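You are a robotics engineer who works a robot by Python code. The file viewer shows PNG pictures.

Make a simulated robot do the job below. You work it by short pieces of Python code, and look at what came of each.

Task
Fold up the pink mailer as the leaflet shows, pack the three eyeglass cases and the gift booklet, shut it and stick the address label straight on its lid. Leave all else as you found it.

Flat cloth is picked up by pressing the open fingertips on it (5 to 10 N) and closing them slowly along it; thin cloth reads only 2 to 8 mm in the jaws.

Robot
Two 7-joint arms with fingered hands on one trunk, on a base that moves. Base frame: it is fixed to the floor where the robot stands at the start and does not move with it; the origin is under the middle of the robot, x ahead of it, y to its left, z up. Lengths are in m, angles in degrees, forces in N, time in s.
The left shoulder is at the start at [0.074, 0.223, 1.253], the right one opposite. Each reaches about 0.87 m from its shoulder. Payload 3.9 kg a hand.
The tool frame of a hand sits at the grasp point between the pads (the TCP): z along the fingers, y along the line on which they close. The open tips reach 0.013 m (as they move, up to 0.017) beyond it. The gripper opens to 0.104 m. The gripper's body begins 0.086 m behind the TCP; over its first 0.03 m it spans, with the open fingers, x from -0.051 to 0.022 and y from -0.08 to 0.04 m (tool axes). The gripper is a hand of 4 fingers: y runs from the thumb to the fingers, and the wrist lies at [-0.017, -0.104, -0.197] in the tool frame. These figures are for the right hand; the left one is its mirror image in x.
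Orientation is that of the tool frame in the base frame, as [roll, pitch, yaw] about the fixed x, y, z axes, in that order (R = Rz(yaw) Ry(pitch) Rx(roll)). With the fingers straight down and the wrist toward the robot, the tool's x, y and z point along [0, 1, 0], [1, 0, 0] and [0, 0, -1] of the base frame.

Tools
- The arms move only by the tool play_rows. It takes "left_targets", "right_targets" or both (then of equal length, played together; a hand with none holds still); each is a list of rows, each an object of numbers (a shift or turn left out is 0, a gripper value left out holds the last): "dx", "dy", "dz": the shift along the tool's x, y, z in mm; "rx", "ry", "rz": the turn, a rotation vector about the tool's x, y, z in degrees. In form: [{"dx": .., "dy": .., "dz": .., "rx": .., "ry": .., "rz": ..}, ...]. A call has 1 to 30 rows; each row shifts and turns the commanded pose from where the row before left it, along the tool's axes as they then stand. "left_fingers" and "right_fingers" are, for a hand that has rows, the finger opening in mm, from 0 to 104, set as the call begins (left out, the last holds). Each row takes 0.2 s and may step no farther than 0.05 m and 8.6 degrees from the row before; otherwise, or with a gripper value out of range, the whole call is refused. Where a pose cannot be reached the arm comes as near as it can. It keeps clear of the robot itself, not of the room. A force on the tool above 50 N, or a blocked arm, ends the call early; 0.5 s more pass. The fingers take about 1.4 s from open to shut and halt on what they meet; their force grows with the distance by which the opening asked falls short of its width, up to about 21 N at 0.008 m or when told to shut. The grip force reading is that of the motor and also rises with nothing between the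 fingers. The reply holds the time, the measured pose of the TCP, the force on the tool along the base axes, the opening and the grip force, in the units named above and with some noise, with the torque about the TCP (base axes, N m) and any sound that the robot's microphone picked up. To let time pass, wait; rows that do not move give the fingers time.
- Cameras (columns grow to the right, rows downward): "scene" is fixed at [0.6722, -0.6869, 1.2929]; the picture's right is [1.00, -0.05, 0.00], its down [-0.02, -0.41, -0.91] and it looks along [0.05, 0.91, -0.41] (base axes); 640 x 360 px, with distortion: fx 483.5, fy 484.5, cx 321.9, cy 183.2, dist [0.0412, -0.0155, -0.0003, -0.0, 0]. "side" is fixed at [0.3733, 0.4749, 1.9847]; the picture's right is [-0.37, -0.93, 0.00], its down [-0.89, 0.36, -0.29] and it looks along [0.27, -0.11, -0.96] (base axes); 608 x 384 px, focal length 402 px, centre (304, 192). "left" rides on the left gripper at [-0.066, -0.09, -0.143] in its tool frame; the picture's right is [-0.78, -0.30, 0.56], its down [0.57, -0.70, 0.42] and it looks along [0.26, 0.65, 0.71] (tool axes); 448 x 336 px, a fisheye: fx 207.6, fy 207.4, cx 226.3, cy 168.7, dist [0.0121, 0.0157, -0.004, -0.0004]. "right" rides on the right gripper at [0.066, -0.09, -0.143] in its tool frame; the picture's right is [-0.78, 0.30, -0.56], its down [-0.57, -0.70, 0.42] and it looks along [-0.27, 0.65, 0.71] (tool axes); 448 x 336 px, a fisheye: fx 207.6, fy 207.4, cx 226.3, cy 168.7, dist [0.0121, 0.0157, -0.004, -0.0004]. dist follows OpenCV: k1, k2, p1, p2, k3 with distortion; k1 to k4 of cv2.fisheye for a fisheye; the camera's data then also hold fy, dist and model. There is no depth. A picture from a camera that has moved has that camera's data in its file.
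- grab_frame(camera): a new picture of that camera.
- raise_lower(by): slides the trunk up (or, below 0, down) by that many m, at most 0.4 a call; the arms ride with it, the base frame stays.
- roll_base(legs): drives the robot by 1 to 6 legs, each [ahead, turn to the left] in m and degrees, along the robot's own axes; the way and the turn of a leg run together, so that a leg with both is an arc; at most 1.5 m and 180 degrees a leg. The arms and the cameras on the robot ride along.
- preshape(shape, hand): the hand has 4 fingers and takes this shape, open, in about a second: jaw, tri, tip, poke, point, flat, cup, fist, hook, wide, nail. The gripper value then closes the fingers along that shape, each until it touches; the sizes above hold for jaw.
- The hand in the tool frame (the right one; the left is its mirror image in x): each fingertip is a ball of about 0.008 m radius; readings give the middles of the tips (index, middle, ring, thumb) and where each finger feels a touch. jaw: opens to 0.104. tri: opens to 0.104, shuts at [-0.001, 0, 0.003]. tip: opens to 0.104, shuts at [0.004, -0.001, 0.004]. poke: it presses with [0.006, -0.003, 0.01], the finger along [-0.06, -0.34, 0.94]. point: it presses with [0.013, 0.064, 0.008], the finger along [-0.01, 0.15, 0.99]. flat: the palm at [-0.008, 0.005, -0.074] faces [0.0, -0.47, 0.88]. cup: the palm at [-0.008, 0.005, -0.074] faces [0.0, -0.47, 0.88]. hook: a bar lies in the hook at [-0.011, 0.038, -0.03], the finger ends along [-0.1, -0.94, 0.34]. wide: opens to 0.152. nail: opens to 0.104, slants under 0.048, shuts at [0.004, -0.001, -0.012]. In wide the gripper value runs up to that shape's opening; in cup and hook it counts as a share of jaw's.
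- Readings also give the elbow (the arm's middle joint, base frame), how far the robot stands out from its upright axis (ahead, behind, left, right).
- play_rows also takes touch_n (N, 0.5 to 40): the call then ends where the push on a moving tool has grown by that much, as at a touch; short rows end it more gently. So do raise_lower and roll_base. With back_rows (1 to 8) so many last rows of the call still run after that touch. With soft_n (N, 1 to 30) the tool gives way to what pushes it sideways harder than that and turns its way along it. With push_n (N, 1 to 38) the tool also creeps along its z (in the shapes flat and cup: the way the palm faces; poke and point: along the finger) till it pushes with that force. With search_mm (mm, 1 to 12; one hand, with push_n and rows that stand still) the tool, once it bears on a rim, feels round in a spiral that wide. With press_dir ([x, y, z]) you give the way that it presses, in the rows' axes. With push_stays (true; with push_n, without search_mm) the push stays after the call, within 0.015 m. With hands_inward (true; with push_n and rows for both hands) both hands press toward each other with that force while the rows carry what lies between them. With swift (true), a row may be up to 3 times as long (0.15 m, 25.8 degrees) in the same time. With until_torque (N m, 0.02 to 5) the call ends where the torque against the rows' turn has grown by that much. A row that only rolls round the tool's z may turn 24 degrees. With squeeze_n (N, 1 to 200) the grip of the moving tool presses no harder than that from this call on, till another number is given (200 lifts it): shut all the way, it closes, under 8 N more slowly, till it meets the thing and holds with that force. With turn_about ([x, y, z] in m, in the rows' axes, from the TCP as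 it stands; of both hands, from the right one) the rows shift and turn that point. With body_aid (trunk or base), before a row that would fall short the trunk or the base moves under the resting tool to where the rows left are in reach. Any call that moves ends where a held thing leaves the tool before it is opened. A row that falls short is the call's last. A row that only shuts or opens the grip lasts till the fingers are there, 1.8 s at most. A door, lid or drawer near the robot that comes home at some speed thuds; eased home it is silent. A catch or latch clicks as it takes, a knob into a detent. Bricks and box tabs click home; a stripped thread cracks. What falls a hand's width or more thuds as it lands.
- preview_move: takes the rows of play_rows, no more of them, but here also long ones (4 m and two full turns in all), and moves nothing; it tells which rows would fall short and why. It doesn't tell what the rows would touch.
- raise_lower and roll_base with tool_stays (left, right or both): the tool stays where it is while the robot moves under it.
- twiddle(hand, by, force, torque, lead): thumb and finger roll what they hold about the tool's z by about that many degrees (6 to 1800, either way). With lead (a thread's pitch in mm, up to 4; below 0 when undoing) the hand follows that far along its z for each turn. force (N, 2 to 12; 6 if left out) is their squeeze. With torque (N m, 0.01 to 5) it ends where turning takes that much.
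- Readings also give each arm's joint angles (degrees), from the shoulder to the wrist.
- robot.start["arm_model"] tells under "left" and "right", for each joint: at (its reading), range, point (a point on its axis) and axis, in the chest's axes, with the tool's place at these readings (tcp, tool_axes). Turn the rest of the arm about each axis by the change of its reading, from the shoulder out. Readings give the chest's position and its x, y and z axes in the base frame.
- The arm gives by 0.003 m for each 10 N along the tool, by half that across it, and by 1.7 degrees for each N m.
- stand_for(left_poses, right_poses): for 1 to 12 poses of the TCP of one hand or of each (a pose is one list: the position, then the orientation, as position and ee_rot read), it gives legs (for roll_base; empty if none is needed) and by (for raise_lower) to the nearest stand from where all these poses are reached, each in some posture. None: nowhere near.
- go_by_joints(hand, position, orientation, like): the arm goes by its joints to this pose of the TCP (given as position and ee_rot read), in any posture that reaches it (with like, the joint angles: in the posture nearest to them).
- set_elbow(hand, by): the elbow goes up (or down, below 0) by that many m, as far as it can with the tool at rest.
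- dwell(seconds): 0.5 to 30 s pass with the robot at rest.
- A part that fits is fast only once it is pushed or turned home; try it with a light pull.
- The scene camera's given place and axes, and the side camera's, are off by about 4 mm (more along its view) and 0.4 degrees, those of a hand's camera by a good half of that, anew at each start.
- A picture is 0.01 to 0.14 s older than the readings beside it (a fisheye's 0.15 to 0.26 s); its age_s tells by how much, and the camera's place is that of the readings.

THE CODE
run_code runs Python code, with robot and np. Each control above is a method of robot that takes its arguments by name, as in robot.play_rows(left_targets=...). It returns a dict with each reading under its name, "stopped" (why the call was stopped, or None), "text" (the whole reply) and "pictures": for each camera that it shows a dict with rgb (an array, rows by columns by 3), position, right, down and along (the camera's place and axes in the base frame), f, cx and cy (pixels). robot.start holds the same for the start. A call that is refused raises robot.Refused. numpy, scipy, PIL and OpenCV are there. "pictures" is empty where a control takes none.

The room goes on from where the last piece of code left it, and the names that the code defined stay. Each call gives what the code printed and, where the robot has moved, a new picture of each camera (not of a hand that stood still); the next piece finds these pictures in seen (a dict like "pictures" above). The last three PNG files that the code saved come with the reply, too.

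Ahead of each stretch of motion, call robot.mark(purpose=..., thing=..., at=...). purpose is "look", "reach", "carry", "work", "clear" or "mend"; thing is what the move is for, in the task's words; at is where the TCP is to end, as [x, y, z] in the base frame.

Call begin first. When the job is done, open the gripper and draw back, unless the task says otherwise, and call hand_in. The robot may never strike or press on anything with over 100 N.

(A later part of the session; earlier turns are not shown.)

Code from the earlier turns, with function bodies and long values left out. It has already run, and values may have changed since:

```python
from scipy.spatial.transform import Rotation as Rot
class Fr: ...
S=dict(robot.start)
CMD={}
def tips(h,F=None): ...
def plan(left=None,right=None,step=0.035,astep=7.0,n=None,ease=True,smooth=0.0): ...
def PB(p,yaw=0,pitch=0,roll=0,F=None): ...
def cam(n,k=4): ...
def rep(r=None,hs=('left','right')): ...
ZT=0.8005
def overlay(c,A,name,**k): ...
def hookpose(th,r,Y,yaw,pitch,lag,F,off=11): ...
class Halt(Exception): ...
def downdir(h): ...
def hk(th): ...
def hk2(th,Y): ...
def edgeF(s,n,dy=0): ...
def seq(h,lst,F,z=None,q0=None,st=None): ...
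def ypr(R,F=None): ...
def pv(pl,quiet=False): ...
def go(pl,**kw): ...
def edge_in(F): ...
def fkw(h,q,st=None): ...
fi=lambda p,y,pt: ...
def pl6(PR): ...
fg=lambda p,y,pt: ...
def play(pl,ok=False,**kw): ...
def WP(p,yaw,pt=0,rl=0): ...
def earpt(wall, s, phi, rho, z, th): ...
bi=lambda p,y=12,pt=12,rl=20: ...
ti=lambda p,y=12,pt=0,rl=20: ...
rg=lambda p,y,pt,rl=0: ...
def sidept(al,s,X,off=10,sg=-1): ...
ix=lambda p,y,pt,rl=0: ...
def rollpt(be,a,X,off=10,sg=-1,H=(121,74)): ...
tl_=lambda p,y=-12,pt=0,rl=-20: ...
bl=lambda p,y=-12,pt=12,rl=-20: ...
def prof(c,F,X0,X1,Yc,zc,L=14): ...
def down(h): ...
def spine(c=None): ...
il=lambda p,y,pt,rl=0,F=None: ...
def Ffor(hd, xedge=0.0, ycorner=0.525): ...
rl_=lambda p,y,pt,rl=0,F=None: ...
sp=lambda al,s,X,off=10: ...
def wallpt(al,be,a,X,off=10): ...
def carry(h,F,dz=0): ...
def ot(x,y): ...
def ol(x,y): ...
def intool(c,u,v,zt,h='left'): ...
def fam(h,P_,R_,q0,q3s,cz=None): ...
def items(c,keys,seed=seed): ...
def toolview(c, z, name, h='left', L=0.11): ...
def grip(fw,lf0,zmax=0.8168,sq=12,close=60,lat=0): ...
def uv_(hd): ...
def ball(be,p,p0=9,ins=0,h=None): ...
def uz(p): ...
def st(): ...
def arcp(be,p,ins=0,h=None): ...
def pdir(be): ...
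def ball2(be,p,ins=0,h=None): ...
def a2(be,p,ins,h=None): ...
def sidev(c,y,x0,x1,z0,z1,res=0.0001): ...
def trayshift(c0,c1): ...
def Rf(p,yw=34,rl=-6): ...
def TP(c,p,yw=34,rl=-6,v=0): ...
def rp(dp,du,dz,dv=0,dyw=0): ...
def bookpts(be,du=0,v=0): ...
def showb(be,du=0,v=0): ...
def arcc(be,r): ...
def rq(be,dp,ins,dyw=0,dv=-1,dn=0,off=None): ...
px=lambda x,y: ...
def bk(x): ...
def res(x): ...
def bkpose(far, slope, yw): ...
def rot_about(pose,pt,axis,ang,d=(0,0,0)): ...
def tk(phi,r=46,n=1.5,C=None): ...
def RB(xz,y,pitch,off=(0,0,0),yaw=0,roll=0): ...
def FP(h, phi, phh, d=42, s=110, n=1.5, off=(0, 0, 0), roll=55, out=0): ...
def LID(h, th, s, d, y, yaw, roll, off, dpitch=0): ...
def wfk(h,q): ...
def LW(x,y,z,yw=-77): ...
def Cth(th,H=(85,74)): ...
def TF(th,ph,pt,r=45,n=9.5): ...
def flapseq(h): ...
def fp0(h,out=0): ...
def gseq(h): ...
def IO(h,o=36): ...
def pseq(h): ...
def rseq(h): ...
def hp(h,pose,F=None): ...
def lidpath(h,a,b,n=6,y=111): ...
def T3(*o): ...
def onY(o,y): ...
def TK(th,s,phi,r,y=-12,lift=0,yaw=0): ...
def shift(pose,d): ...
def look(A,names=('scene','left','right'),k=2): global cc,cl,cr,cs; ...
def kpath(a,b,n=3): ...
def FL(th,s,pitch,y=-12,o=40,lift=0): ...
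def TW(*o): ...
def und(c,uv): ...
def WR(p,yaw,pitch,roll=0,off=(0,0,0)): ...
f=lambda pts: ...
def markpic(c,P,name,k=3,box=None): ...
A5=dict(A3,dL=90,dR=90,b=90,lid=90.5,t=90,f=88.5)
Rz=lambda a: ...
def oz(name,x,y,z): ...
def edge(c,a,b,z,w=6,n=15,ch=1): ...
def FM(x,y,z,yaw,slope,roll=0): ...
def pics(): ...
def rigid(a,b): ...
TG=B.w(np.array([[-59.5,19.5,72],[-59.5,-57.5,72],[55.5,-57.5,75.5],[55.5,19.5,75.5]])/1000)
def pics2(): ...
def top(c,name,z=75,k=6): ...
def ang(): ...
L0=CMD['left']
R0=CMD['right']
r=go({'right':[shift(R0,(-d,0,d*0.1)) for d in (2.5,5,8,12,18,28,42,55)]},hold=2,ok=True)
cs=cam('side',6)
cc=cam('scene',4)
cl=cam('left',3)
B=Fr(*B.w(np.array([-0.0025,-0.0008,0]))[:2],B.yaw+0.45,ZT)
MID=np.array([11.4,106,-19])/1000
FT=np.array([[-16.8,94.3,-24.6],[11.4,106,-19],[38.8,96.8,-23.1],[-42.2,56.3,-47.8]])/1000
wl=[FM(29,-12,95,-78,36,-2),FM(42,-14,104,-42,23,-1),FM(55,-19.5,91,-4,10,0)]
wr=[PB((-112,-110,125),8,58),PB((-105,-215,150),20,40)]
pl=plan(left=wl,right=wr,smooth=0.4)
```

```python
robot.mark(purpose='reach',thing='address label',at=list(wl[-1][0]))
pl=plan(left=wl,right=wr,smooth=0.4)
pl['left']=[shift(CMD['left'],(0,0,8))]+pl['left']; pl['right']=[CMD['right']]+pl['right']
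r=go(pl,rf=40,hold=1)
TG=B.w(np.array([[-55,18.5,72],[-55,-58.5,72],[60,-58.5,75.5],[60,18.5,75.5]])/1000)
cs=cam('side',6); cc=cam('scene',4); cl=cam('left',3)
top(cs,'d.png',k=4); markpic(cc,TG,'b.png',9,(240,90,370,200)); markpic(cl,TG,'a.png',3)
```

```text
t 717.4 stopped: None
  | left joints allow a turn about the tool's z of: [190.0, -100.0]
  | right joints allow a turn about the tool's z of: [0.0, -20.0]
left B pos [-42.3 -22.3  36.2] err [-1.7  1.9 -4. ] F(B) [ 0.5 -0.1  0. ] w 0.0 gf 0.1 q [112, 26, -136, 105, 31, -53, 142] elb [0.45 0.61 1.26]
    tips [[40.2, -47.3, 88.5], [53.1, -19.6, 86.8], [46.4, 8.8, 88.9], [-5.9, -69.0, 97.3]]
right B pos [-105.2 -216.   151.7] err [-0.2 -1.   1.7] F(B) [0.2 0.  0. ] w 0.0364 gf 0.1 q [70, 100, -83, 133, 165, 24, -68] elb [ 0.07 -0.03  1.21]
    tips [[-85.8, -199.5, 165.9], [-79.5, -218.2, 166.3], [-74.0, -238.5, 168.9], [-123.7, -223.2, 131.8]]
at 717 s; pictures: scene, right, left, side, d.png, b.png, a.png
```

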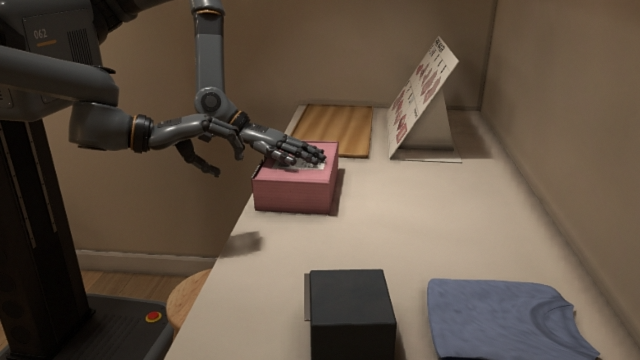

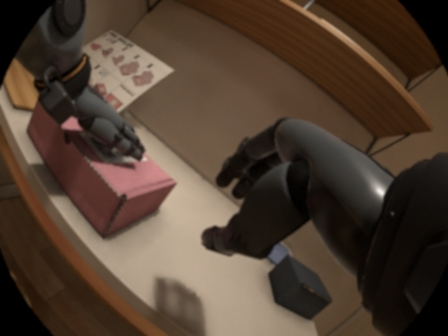

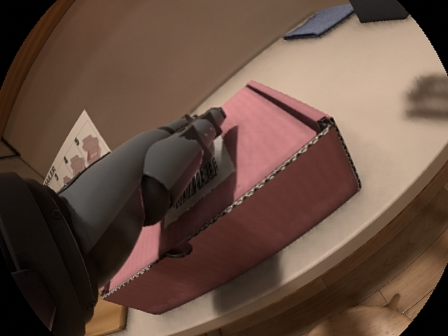

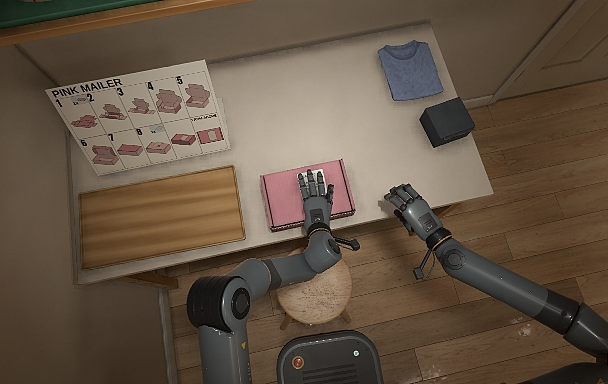

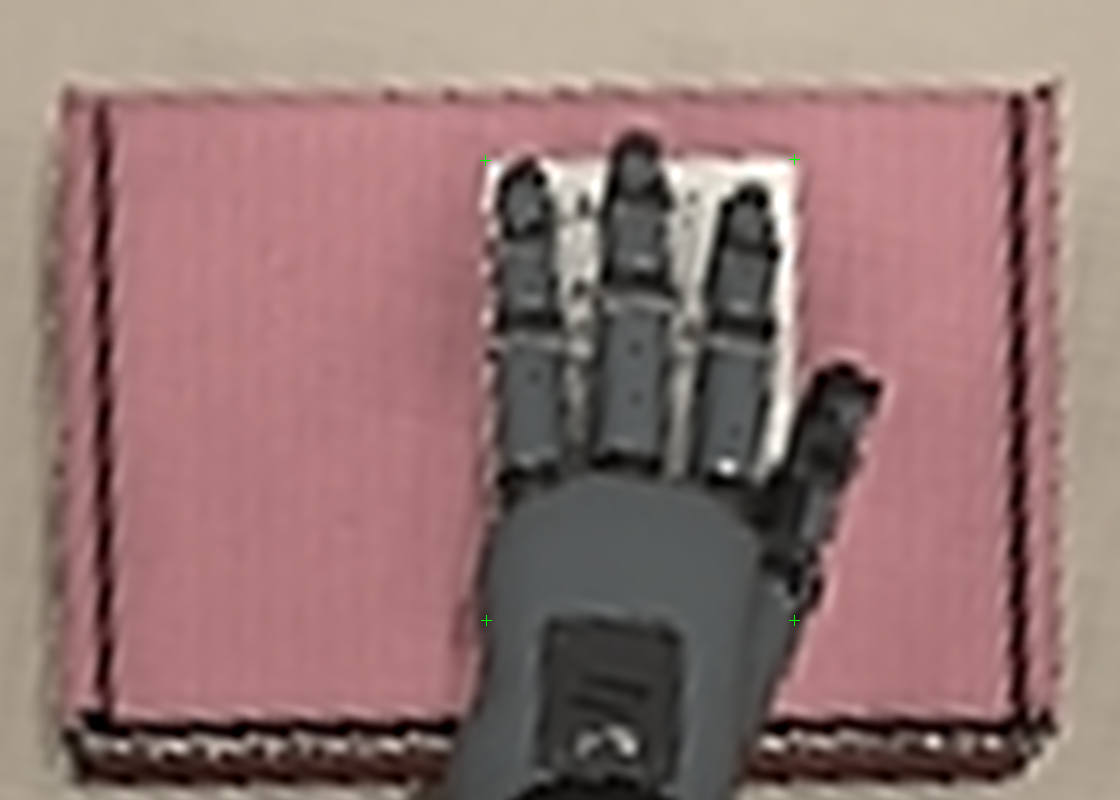

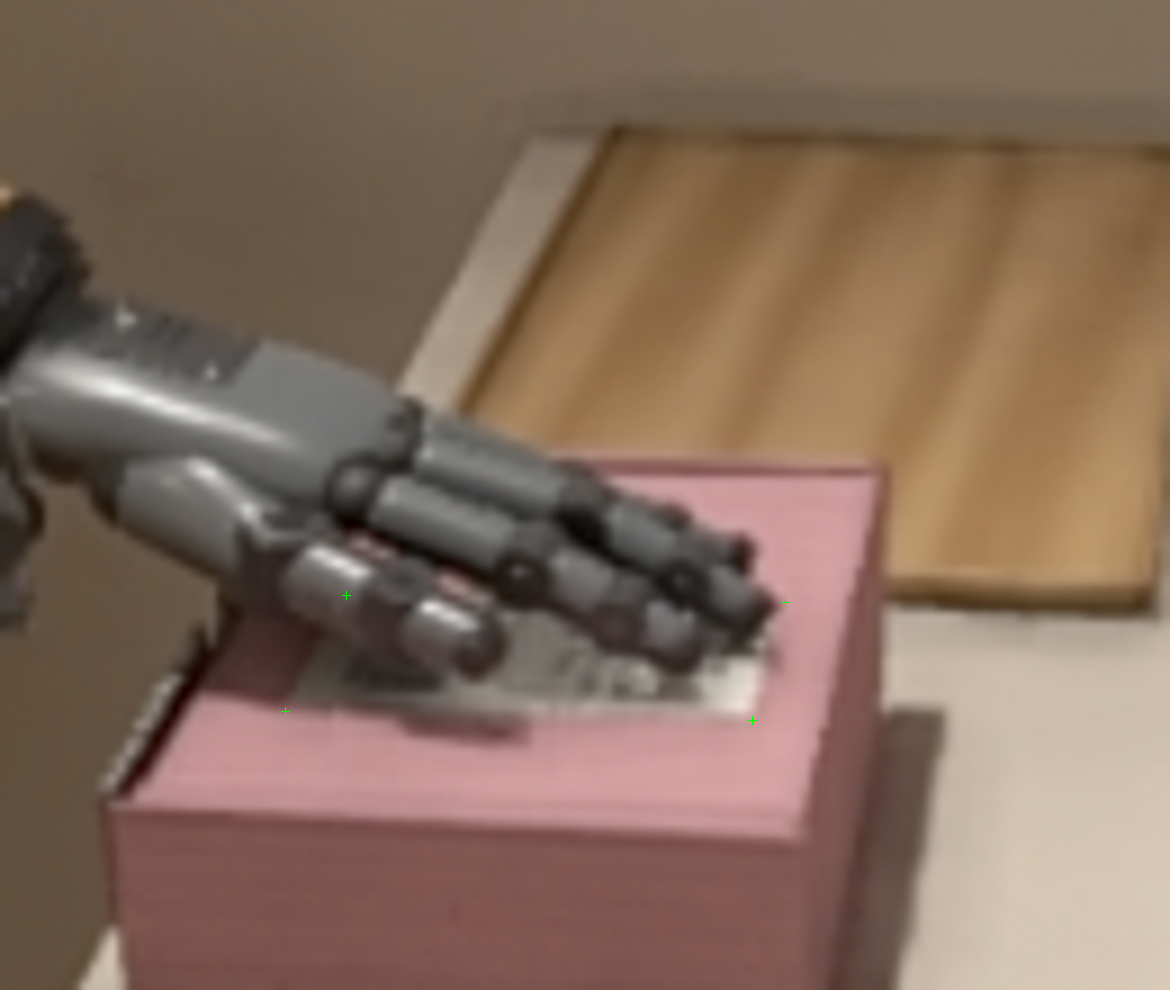

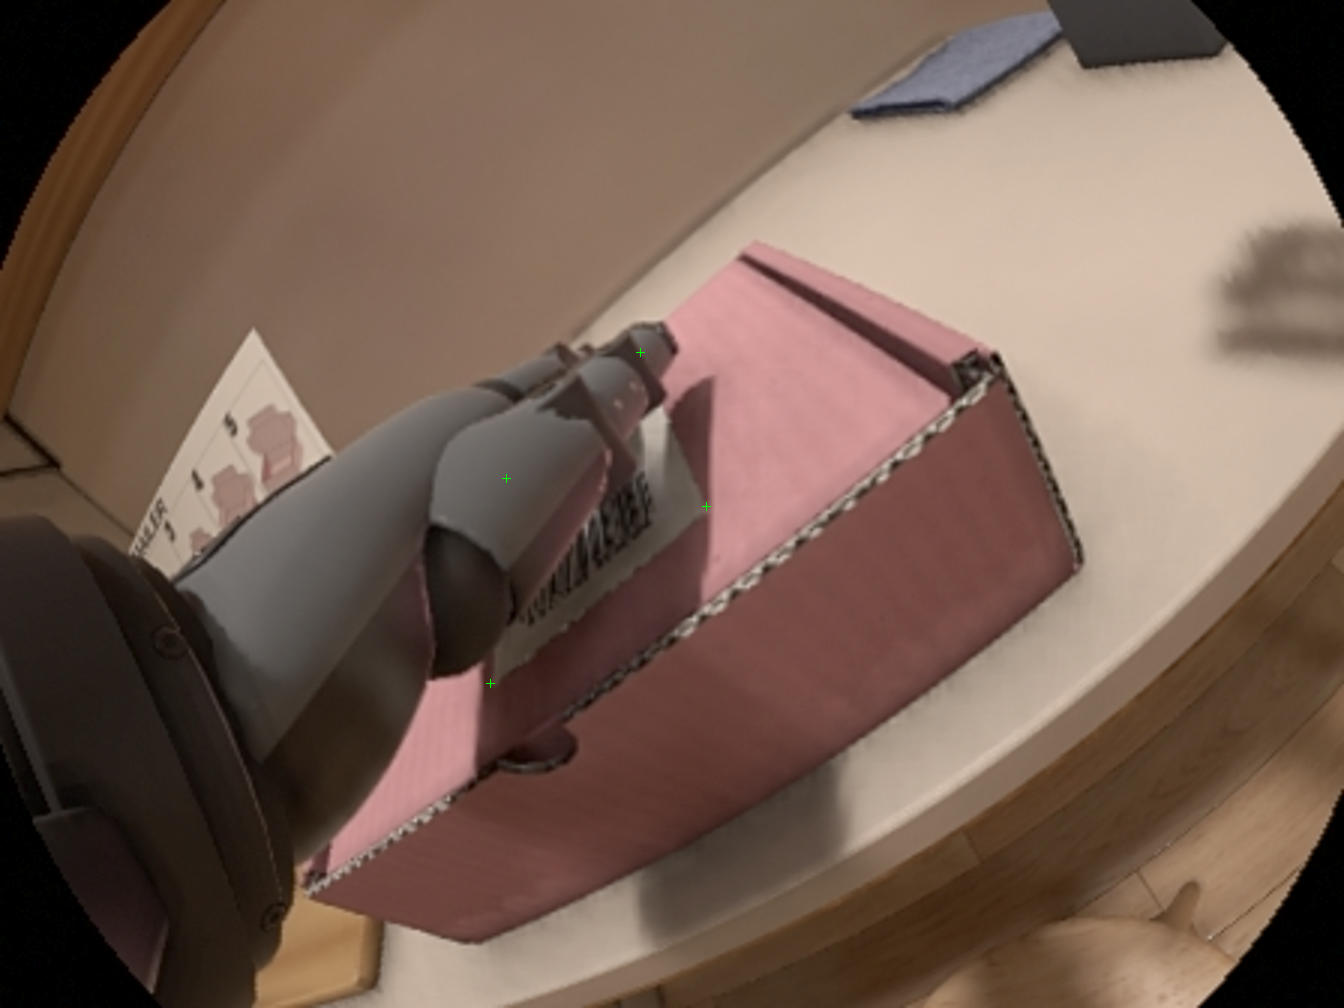

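```python
robot.mark(purpose='work',thing='address label',at=list(FM(-54,-20,78,-4,12)[0]))
p0=FM(57,-20,83,-4,12)
r=go({'left':[FM(57,-20,87,-4,11),p0]+[p0]*6},push_n=12,ok=True)
print(r['text'][:300])
c0=CMD['left']
r=go({'left':[shift(c0,(-d,0,-d*0.03)) for d in (3,8,14,20,26)]},push_n=12,ok=True)
cs=cam('side',6); cc=cam('scene',4); cl=cam('left',3)
top(cs,'d.png',k=4); markpic(cc,TG,'b.png',9,(240,90,370,200)); markpic(cl,TG,'a.png',3)
```

```text
t 719.3 stopped: None
  | left_mean force: [-0.55, 0.66, 10.72]
  | left_touch: [[-0.0173, 0.095, -0.0207], [0.011, 0.1056, -0.016], [0.0389, 0.0955, -0.0192], -]
  | right_mean force: [-0.16, -0.1, 0.04]
  | left joints allow a turn about the tool's z of: [170.0, -110.0]
left B pos [-41.6 -23.6  26.8] err [0. 0. 0.] F(B) [ 0.2  1.1 12.7] w 0.0 gf 0.1 q [110, 25, -135, 103, 30, -54, 142] elb [0.45 0.61 1.24]
    tips [[41.8, -47.3, 81.5], [54.4, -20.5, 82.4], [46.0, 8.4, 80.6], [-5.8, -69.9, 88.5]]
    touch(B) left [[40.9, -47.5, 75.5], [54.2, -19.9, 75.1], [45.4, 8.6, 75.8], None]
t: 719.3
left_position: [0.638, 0.3294, 0.8273]
left_ee_rot: [161.9, -1.6, 76.7]
left_force: [0.4, 1.0, 12.7]
left_mean force: [-0.55, 0.66, 10.72]
left_moment: [-0.22, -1.09, 0.04]
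left_grip_width: 0.0
left_gripper_force: 0.1
left_shape: flat
left_fingertips: [[-0.0169, 0.0977, -0.0261], [0.0107, 0
t 720.8 stopped: None
  | left_touch: [[-0.016, 0.0918, -0.0181], [0.0108, 0.1033, -0.0144], [0.0379, 0.0943, -0.0159], -]
  | left joints allow a turn about the tool's z of: [320.0, -90.0]
left B pos [-65.  -23.   29.4] err [0. 0. 0.] F(B) [ 4.   0.9 12.1] w 0.0962 gf 0.2 q [111, 26, -134, 108, 30, -57, 143] elb [0.45 0.61 1.25]
    tips [[16.0, -45.4, 78.8], [30.3, -19.5, 79.2], [21.3, 10.0, 82.1], [-28.7, -69.1, 90.9]]
    touch(B) left [[15.8, -45.2, 74.1], [29.5, -19.2, 74.8], [22.2, 8.4, 74.2], None]
at 721 s; pictures: scene, left, side, d.png, b.png, a.png
```

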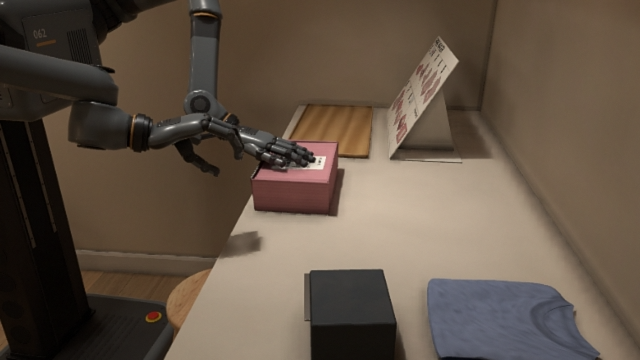

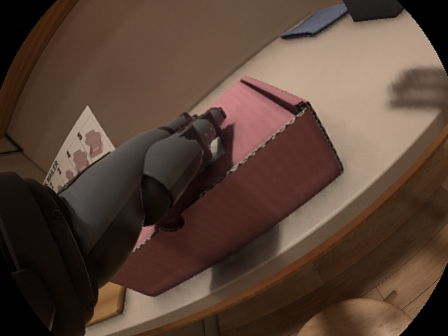

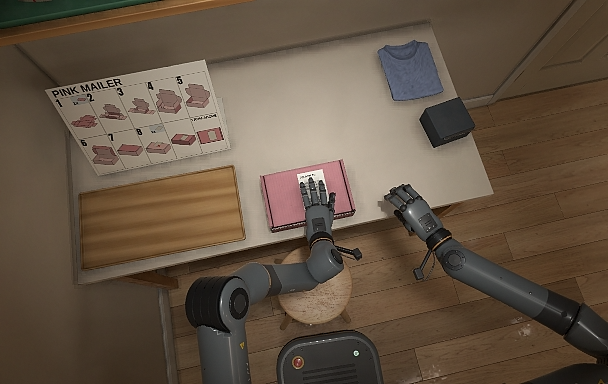

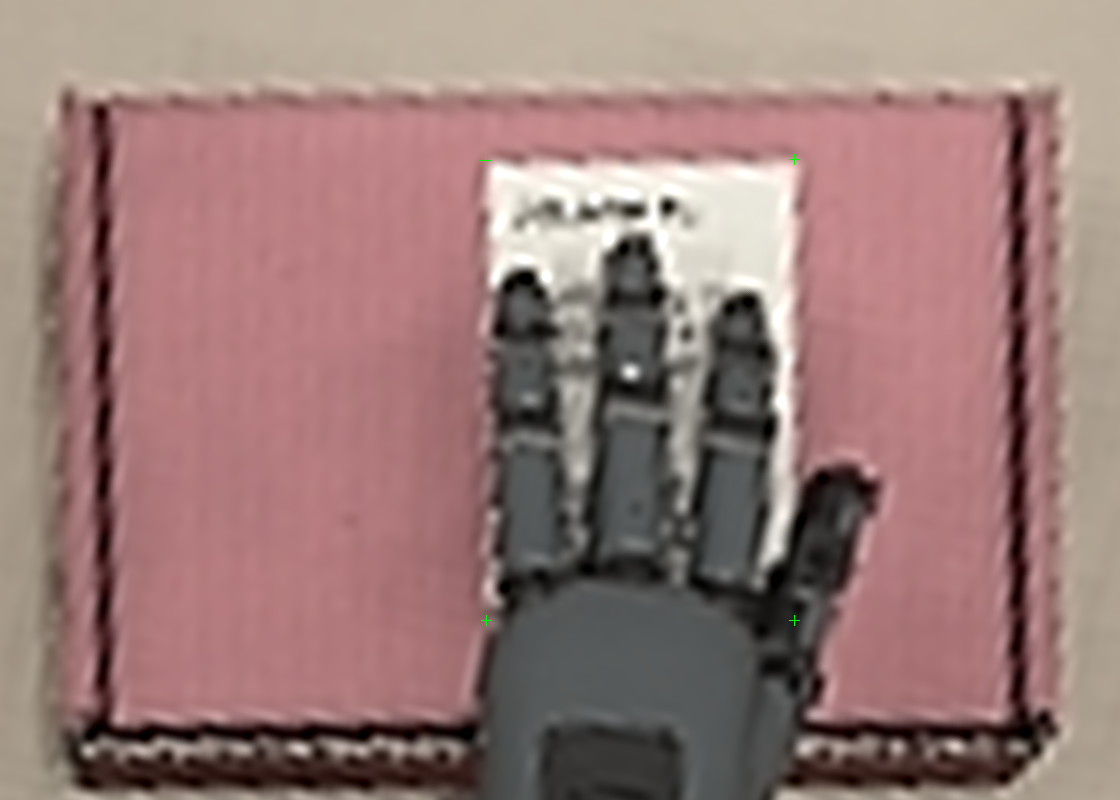

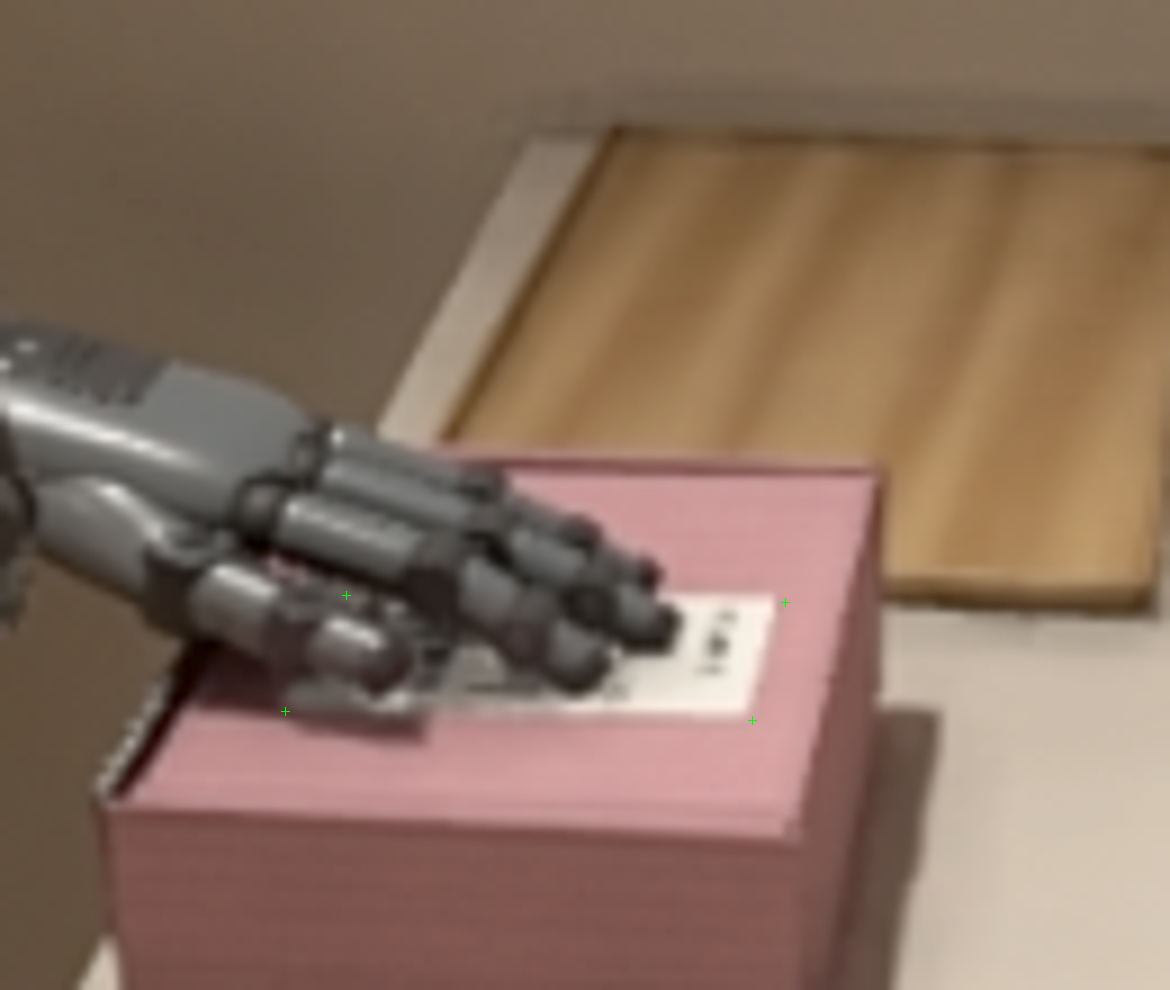

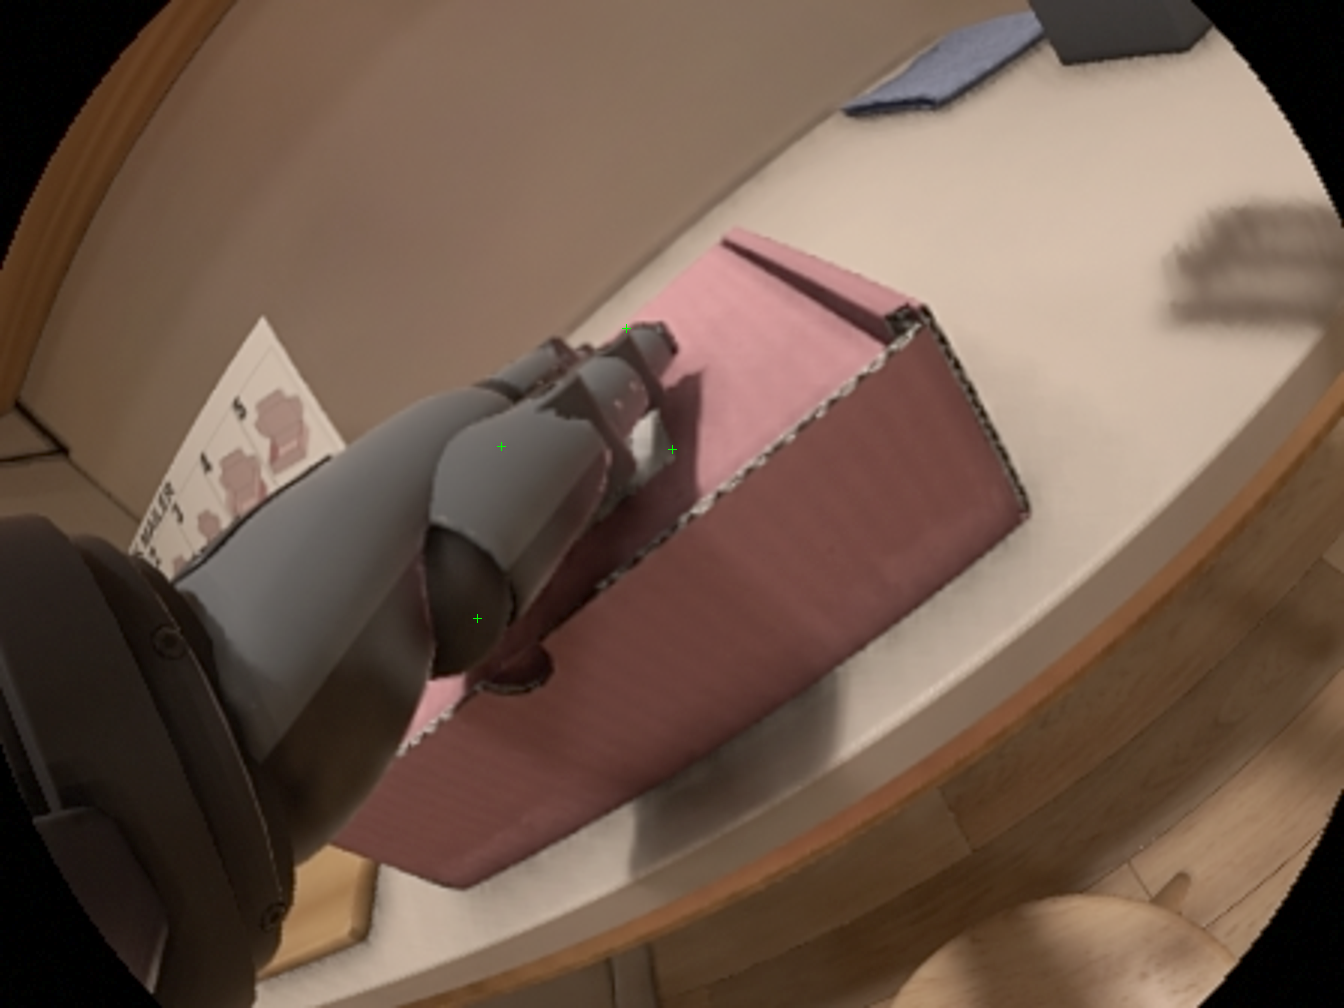

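```python
def stroke(dx,n,f=11):
    c0=CMD['left']; return go({'left':[shift(c0,(dx*t,0,dx*t*0.028)) for t in np.linspace(0,1,n+1)[1:]]},push_n=f,ok=True)
def mid(): return tips('left',B)[1]*1000
def hop(x,y,f=11):
    c0=CMD['left']; m=mid(); d=np.array([x-m[0],y-m[1],0])
    go({'left':[shift(c0,(0,0,7)),shift(c0,d*0.6+[0,0,8]),shift(c0,d+[0,0,6])]},show=False)
    c1=CMD['left']; return go({'left':[shift(c1,(0,0,-3))]+[shift(c1,(0,0,-5))]*4},push_n=f,ok=True)
r=stroke(-47-mid()[0],9)
r=hop(-53,-11.5)
cs=cam('side',4); cc=cam('scene',4)
top(cs,'d.png',k=4); markpic(cc,TG,'b.png',9,(240,90,370,200))
```

```text
t 723.1 stopped: None
  | left_touch: [[-0.0161, 0.0936, -0.0172], [0.0111, 0.1034, -0.0126], -, -]
  | left joints allow a turn about the tool's z of: [360.0, -70.0]
left B pos [-143.4  -22.9   30.7] err [0. 0. 0.] F(B) [1.3 0.  4.8] w 0.0962 gf 0.1 q [112, 27, -132, 121, 30, -68, 146] elb [0.44 0.62 1.26]
    tips [[-61.4, -45.5, 78.4], [-47.6, -19.3, 79.5], [-55.5, 9.2, 82.5], [-105.9, -69.3, 91.3]]
    touch(B) left [[-59.8, -45.6, 73.3], [-47.4, -19.1, 72.4], None, None]
t 725.6 stopped: None
  | left_mean force: [-1.9, -0.97, 7.02]
  | left_touch: [[-0.0171, 0.0954, -0.0199], [0.0112, 0.106, -0.0163], -, -]
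  | right_mean force: [-0.02, -0.04, 0.17]
  | left joints allow a turn about the tool's z of: [330.0, -70.0]
left B pos [-152.2  -15.4   25.7] err [0. 0. 0.] F(B) [-0.5 -0.8  8.7] w 0.0 gf 0.0 q [107, 31, -129, 123, 26, -72, 143] elb [0.46 0.64 1.23]
    tips [[-69.3, -39.1, 76.2], [-55.6, -12.9, 77.4], [-64.6, 16.2, 78.2], [-115.3, -62.1, 86.4]]
    touch(B) left [[-68.2, -39.7, 71.9], [-55.1, -12.2, 72.4], None, None]
at 726 s; pictures: scene, left, side, d.png, b.png
```

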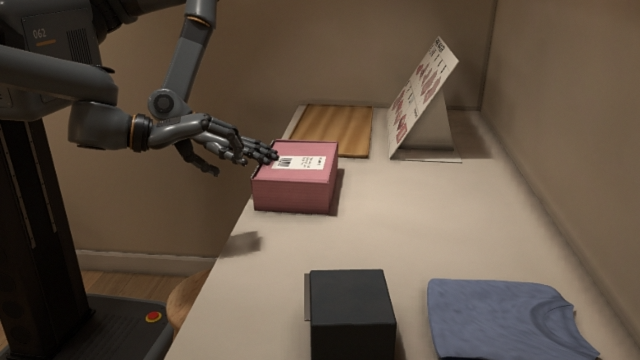

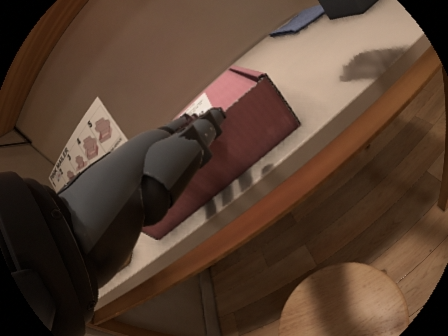

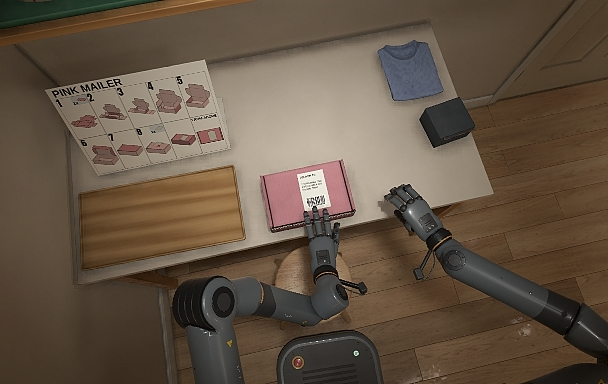

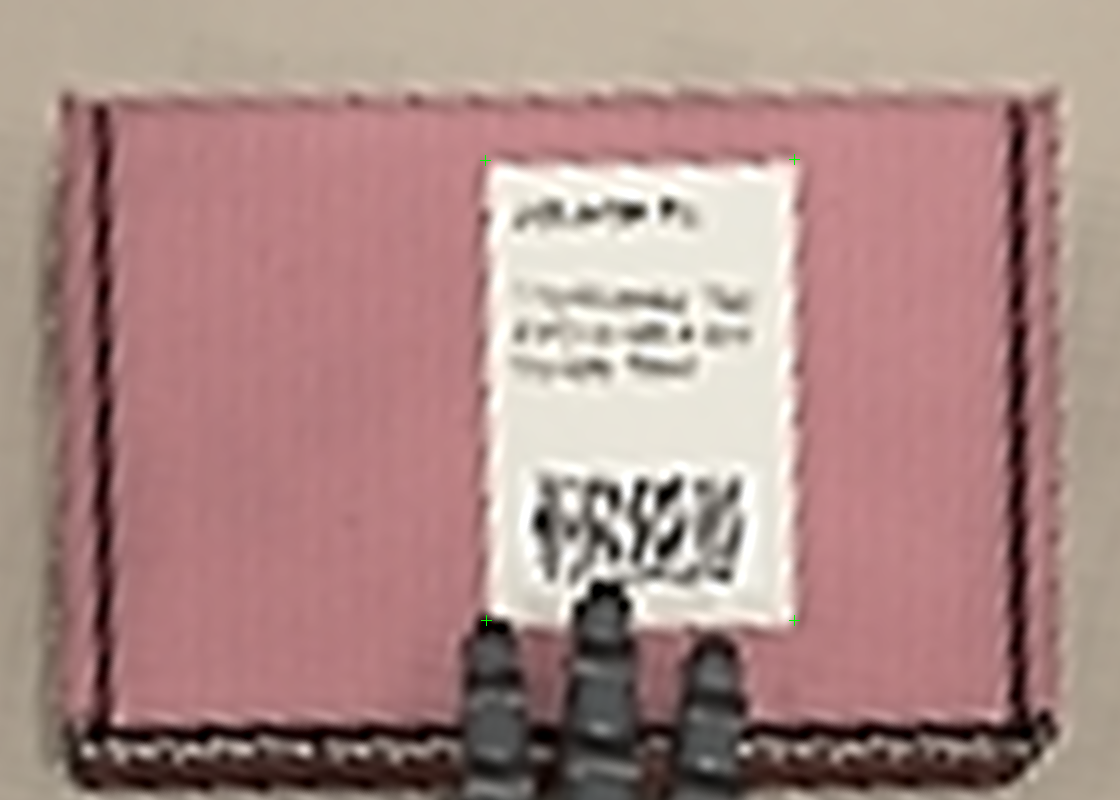

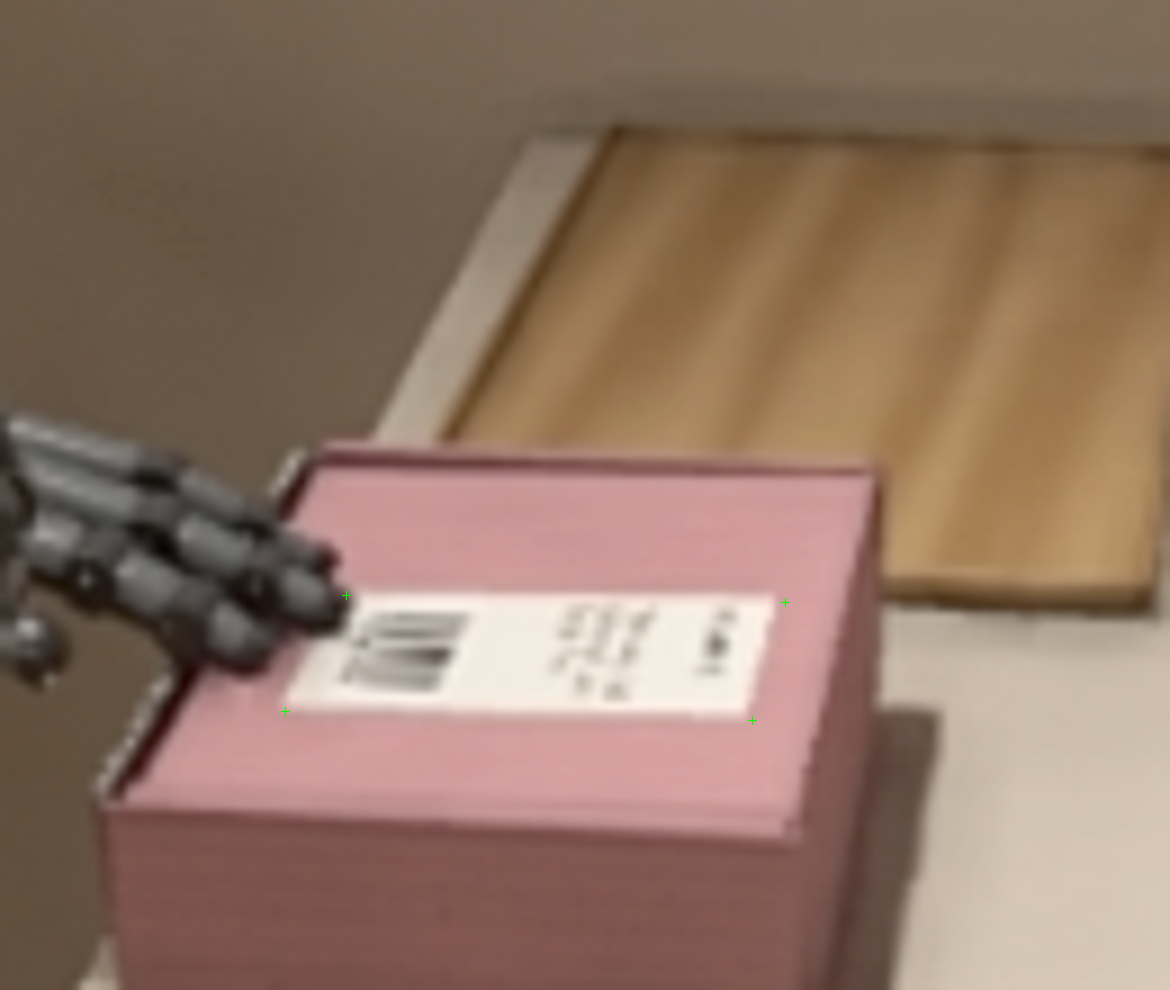

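```python
def hop(x,y,f=12,roll=0):
    c0=CMD['left']; m=mid(); d=np.array([x-m[0],y-m[1],0])
    def rl(p,a):
        Rr=B.R@Rot.from_euler('x',a,degrees=True).as_matrix()@B.R.T; c=p[0]+p[1]@MID
        return (c+Rr@(p[0]-c),Rr@p[1])
    go({'left':[shift(c0,(0,0,7)),rl(shift(c0,d*0.6+[0,0,8]),roll*0.6),rl(shift(c0,d+[0,0,6]),roll)]},show=False)
    c1=CMD['left']; return go({'left':[shift(c1,(0,0,-3))]+[shift(c1,(0,0,-6))]*4},push_n=f,ok=True)
robot.mark(purpose='work',thing='address label',at=list(FM(62,-12,80,-4,12)[0]))
r=hop(-43,-12,roll=-1.8)
r=stroke(10-mid()[0],7,12)
r=stroke(63-mid()[0],7,12)
cs=cam('side',4); cc=cam('scene',4)
top(cs,'d.png',k=4); markpic(cc,TG,'b.png',9,(240,90,370,200))
```

```text
t 728.2 stopped: None
  | left_mean force: [-2.54, 0.82, 10.7]
  | left_touch: [[-0.017, 0.0946, -0.0196], [0.0108, 0.1058, -0.0159], [0.0386, 0.0962, -0.0187], -]
  | right_mean force: [-0.02, 0.21, -0.05]
  | left joints allow a turn about the tool's z of: [360.0, -70.0]
left B pos [-140.   -15.8   24.7] err [0. 0. 0.] F(B) [-0.9 -0.9 12.5] w 0.0 gf 0.0 q [103, 33, -127, 121, 22, -73, 142] elb [0.46 0.65 1.22]
    tips [[-57.7, -38.0, 77.9], [-44.0, -11.0, 77.5], [-52.1, 17.0, 77.6], [-104.1, -60.7, 87.5]]
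    touch(B) left [[-57.4, -38.5, 72.5], [-43.7, -11.6, 72.5], [-51.8, 16.8, 72.3], None]
t 730.1 stopped: None
  | left_touch: [[-0.0161, 0.0951, -0.019], [0.0107, 0.105, -0.0164], [0.0378, 0.0961, -0.0191], -]
  | left joints allow a turn about the tool's z of: [330.0, -90.0]
left B pos [-88.2 -17.4  22.9] err [0. 0. 0.] F(B) [-3.7 -0.4 14.1] w 0.0 gf 0.1 q [100, 34, -126, 112, 21, -66, 137] elb [0.47 0.66 1.21]
    tips [[-6.6, -39.7, 77.0], [7.1, -12.7, 76.6], [-2.4, 15.9, 77.0], [-53.2, -62.1, 86.2]]
    touch(B) left [[-5.5, -39.4, 71.3], [6.6, -13.4, 71.9], [-0.8, 14.3, 71.6], None]
t 732.0 stopped: None
  | left_touch: [[-0.0152, 0.0933, -0.0167], [0.0112, 0.103, -0.0139], [0.0372, 0.0947, -0.0156], -]
  | left joints allow a turn about the tool's z of: [160.0, -120.0]
left B pos [-32.6 -18.2  25.7] err [0. 0. 0.] F(B) [-6.5 -0.3 16.8] w 0.0 gf 0.0 q [98, 33, -125, 101, 22, -59, 132] elb [0.47 0.66 1.2 ]
    tips [[49.0, -39.8, 79.1], [60.8, -13.3, 77.6], [52.3, 13.9, 76.8], [1.5, -63.2, 89.3]]
    touch(B) left [[48.6, -39.4, 72.4], [60.5, -13.8, 73.1], [54.0, 12.7, 72.0], None]
at 732 s; pictures: scene, left, side, d.png, b.png
```

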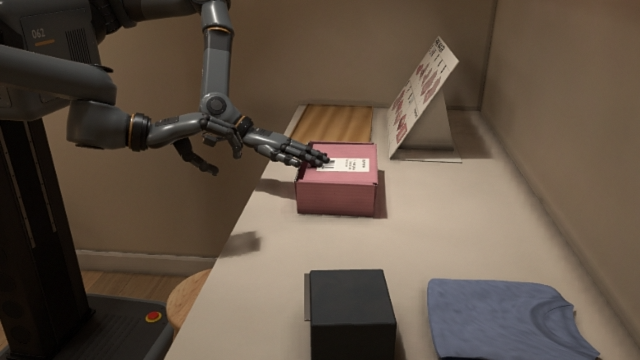

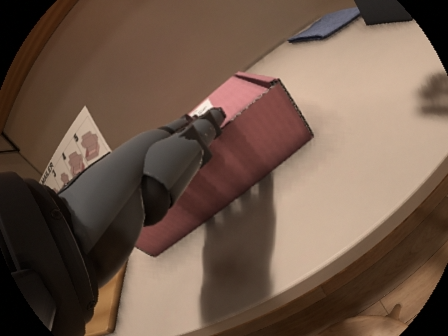

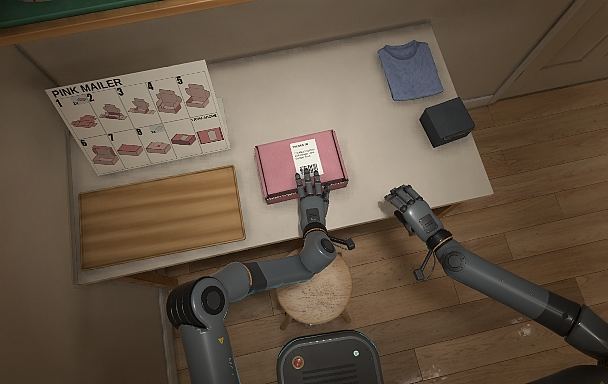

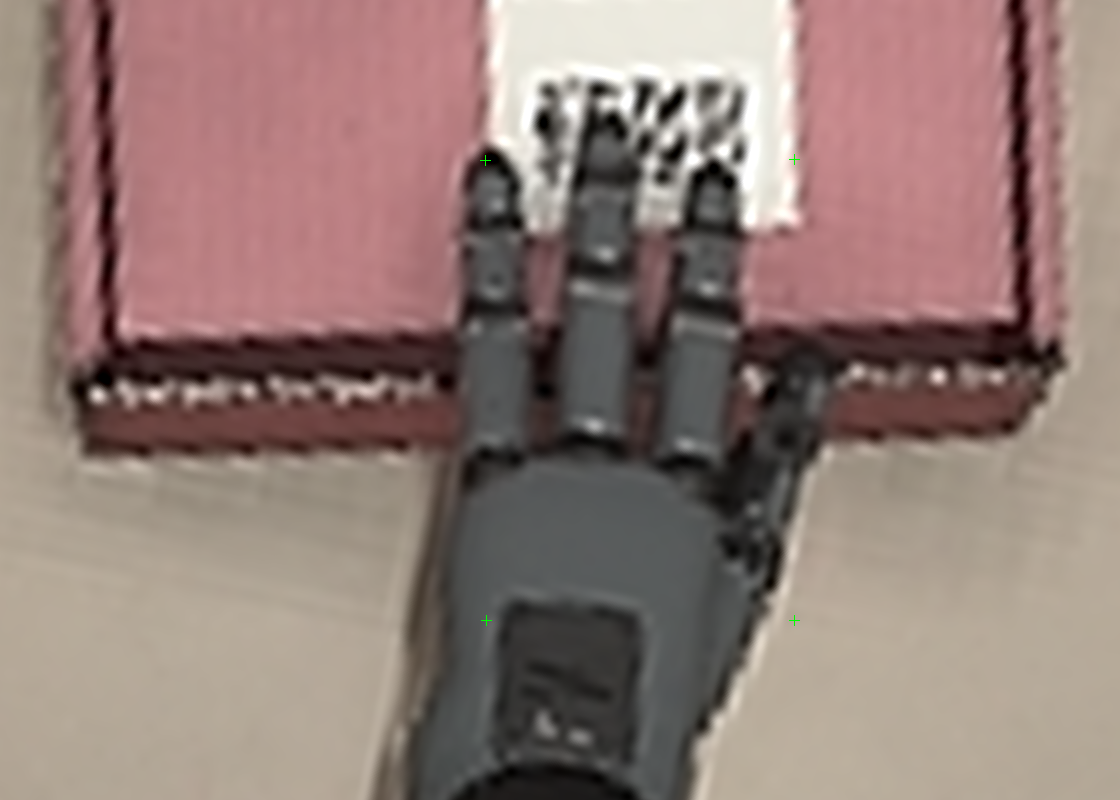

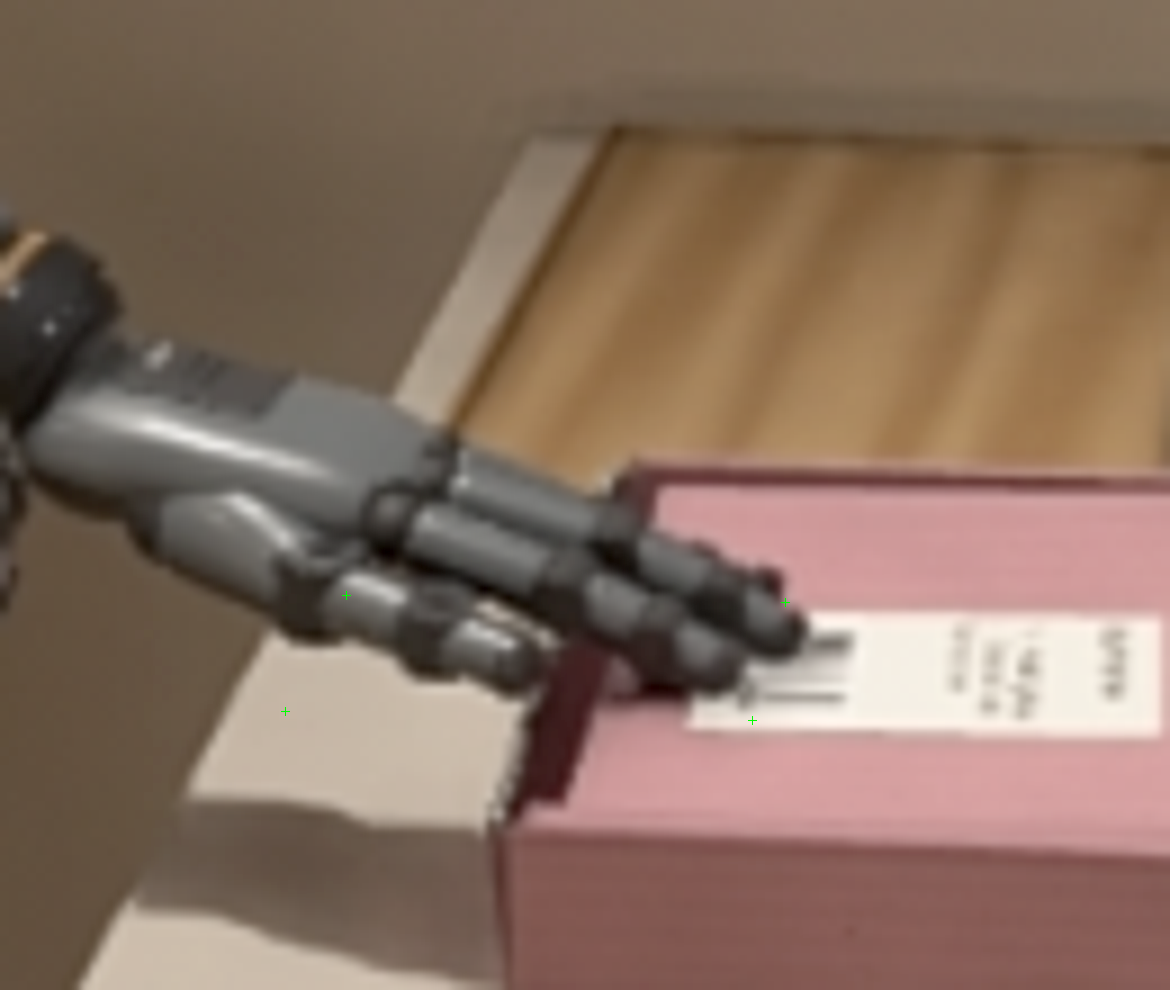

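```python
Bp=B
B=Fr(*Bp.w(np.array([0.091,-0.001,0]))[:2],Bp.yaw+1,ZT)
TG=B.w(np.array([[-55,18.5,72],[-55,-58.5,72],[60,-58.5,75.5],[60,18.5,75.5]])/1000)
cs=cam('side',6); cc=cam('scene',6); cr=cam('right',3); cl=cam('left',3)
top(cs,'d.png',k=4)
overlay(cc,A5,'b.png',only=['floor','f','b','sR','sL']); overlay(cr,A5,'a.png',only=['floor','f','b','sR','sL'])
```

```text
at 732 s; pictures: d.png, b.png, a.png
```

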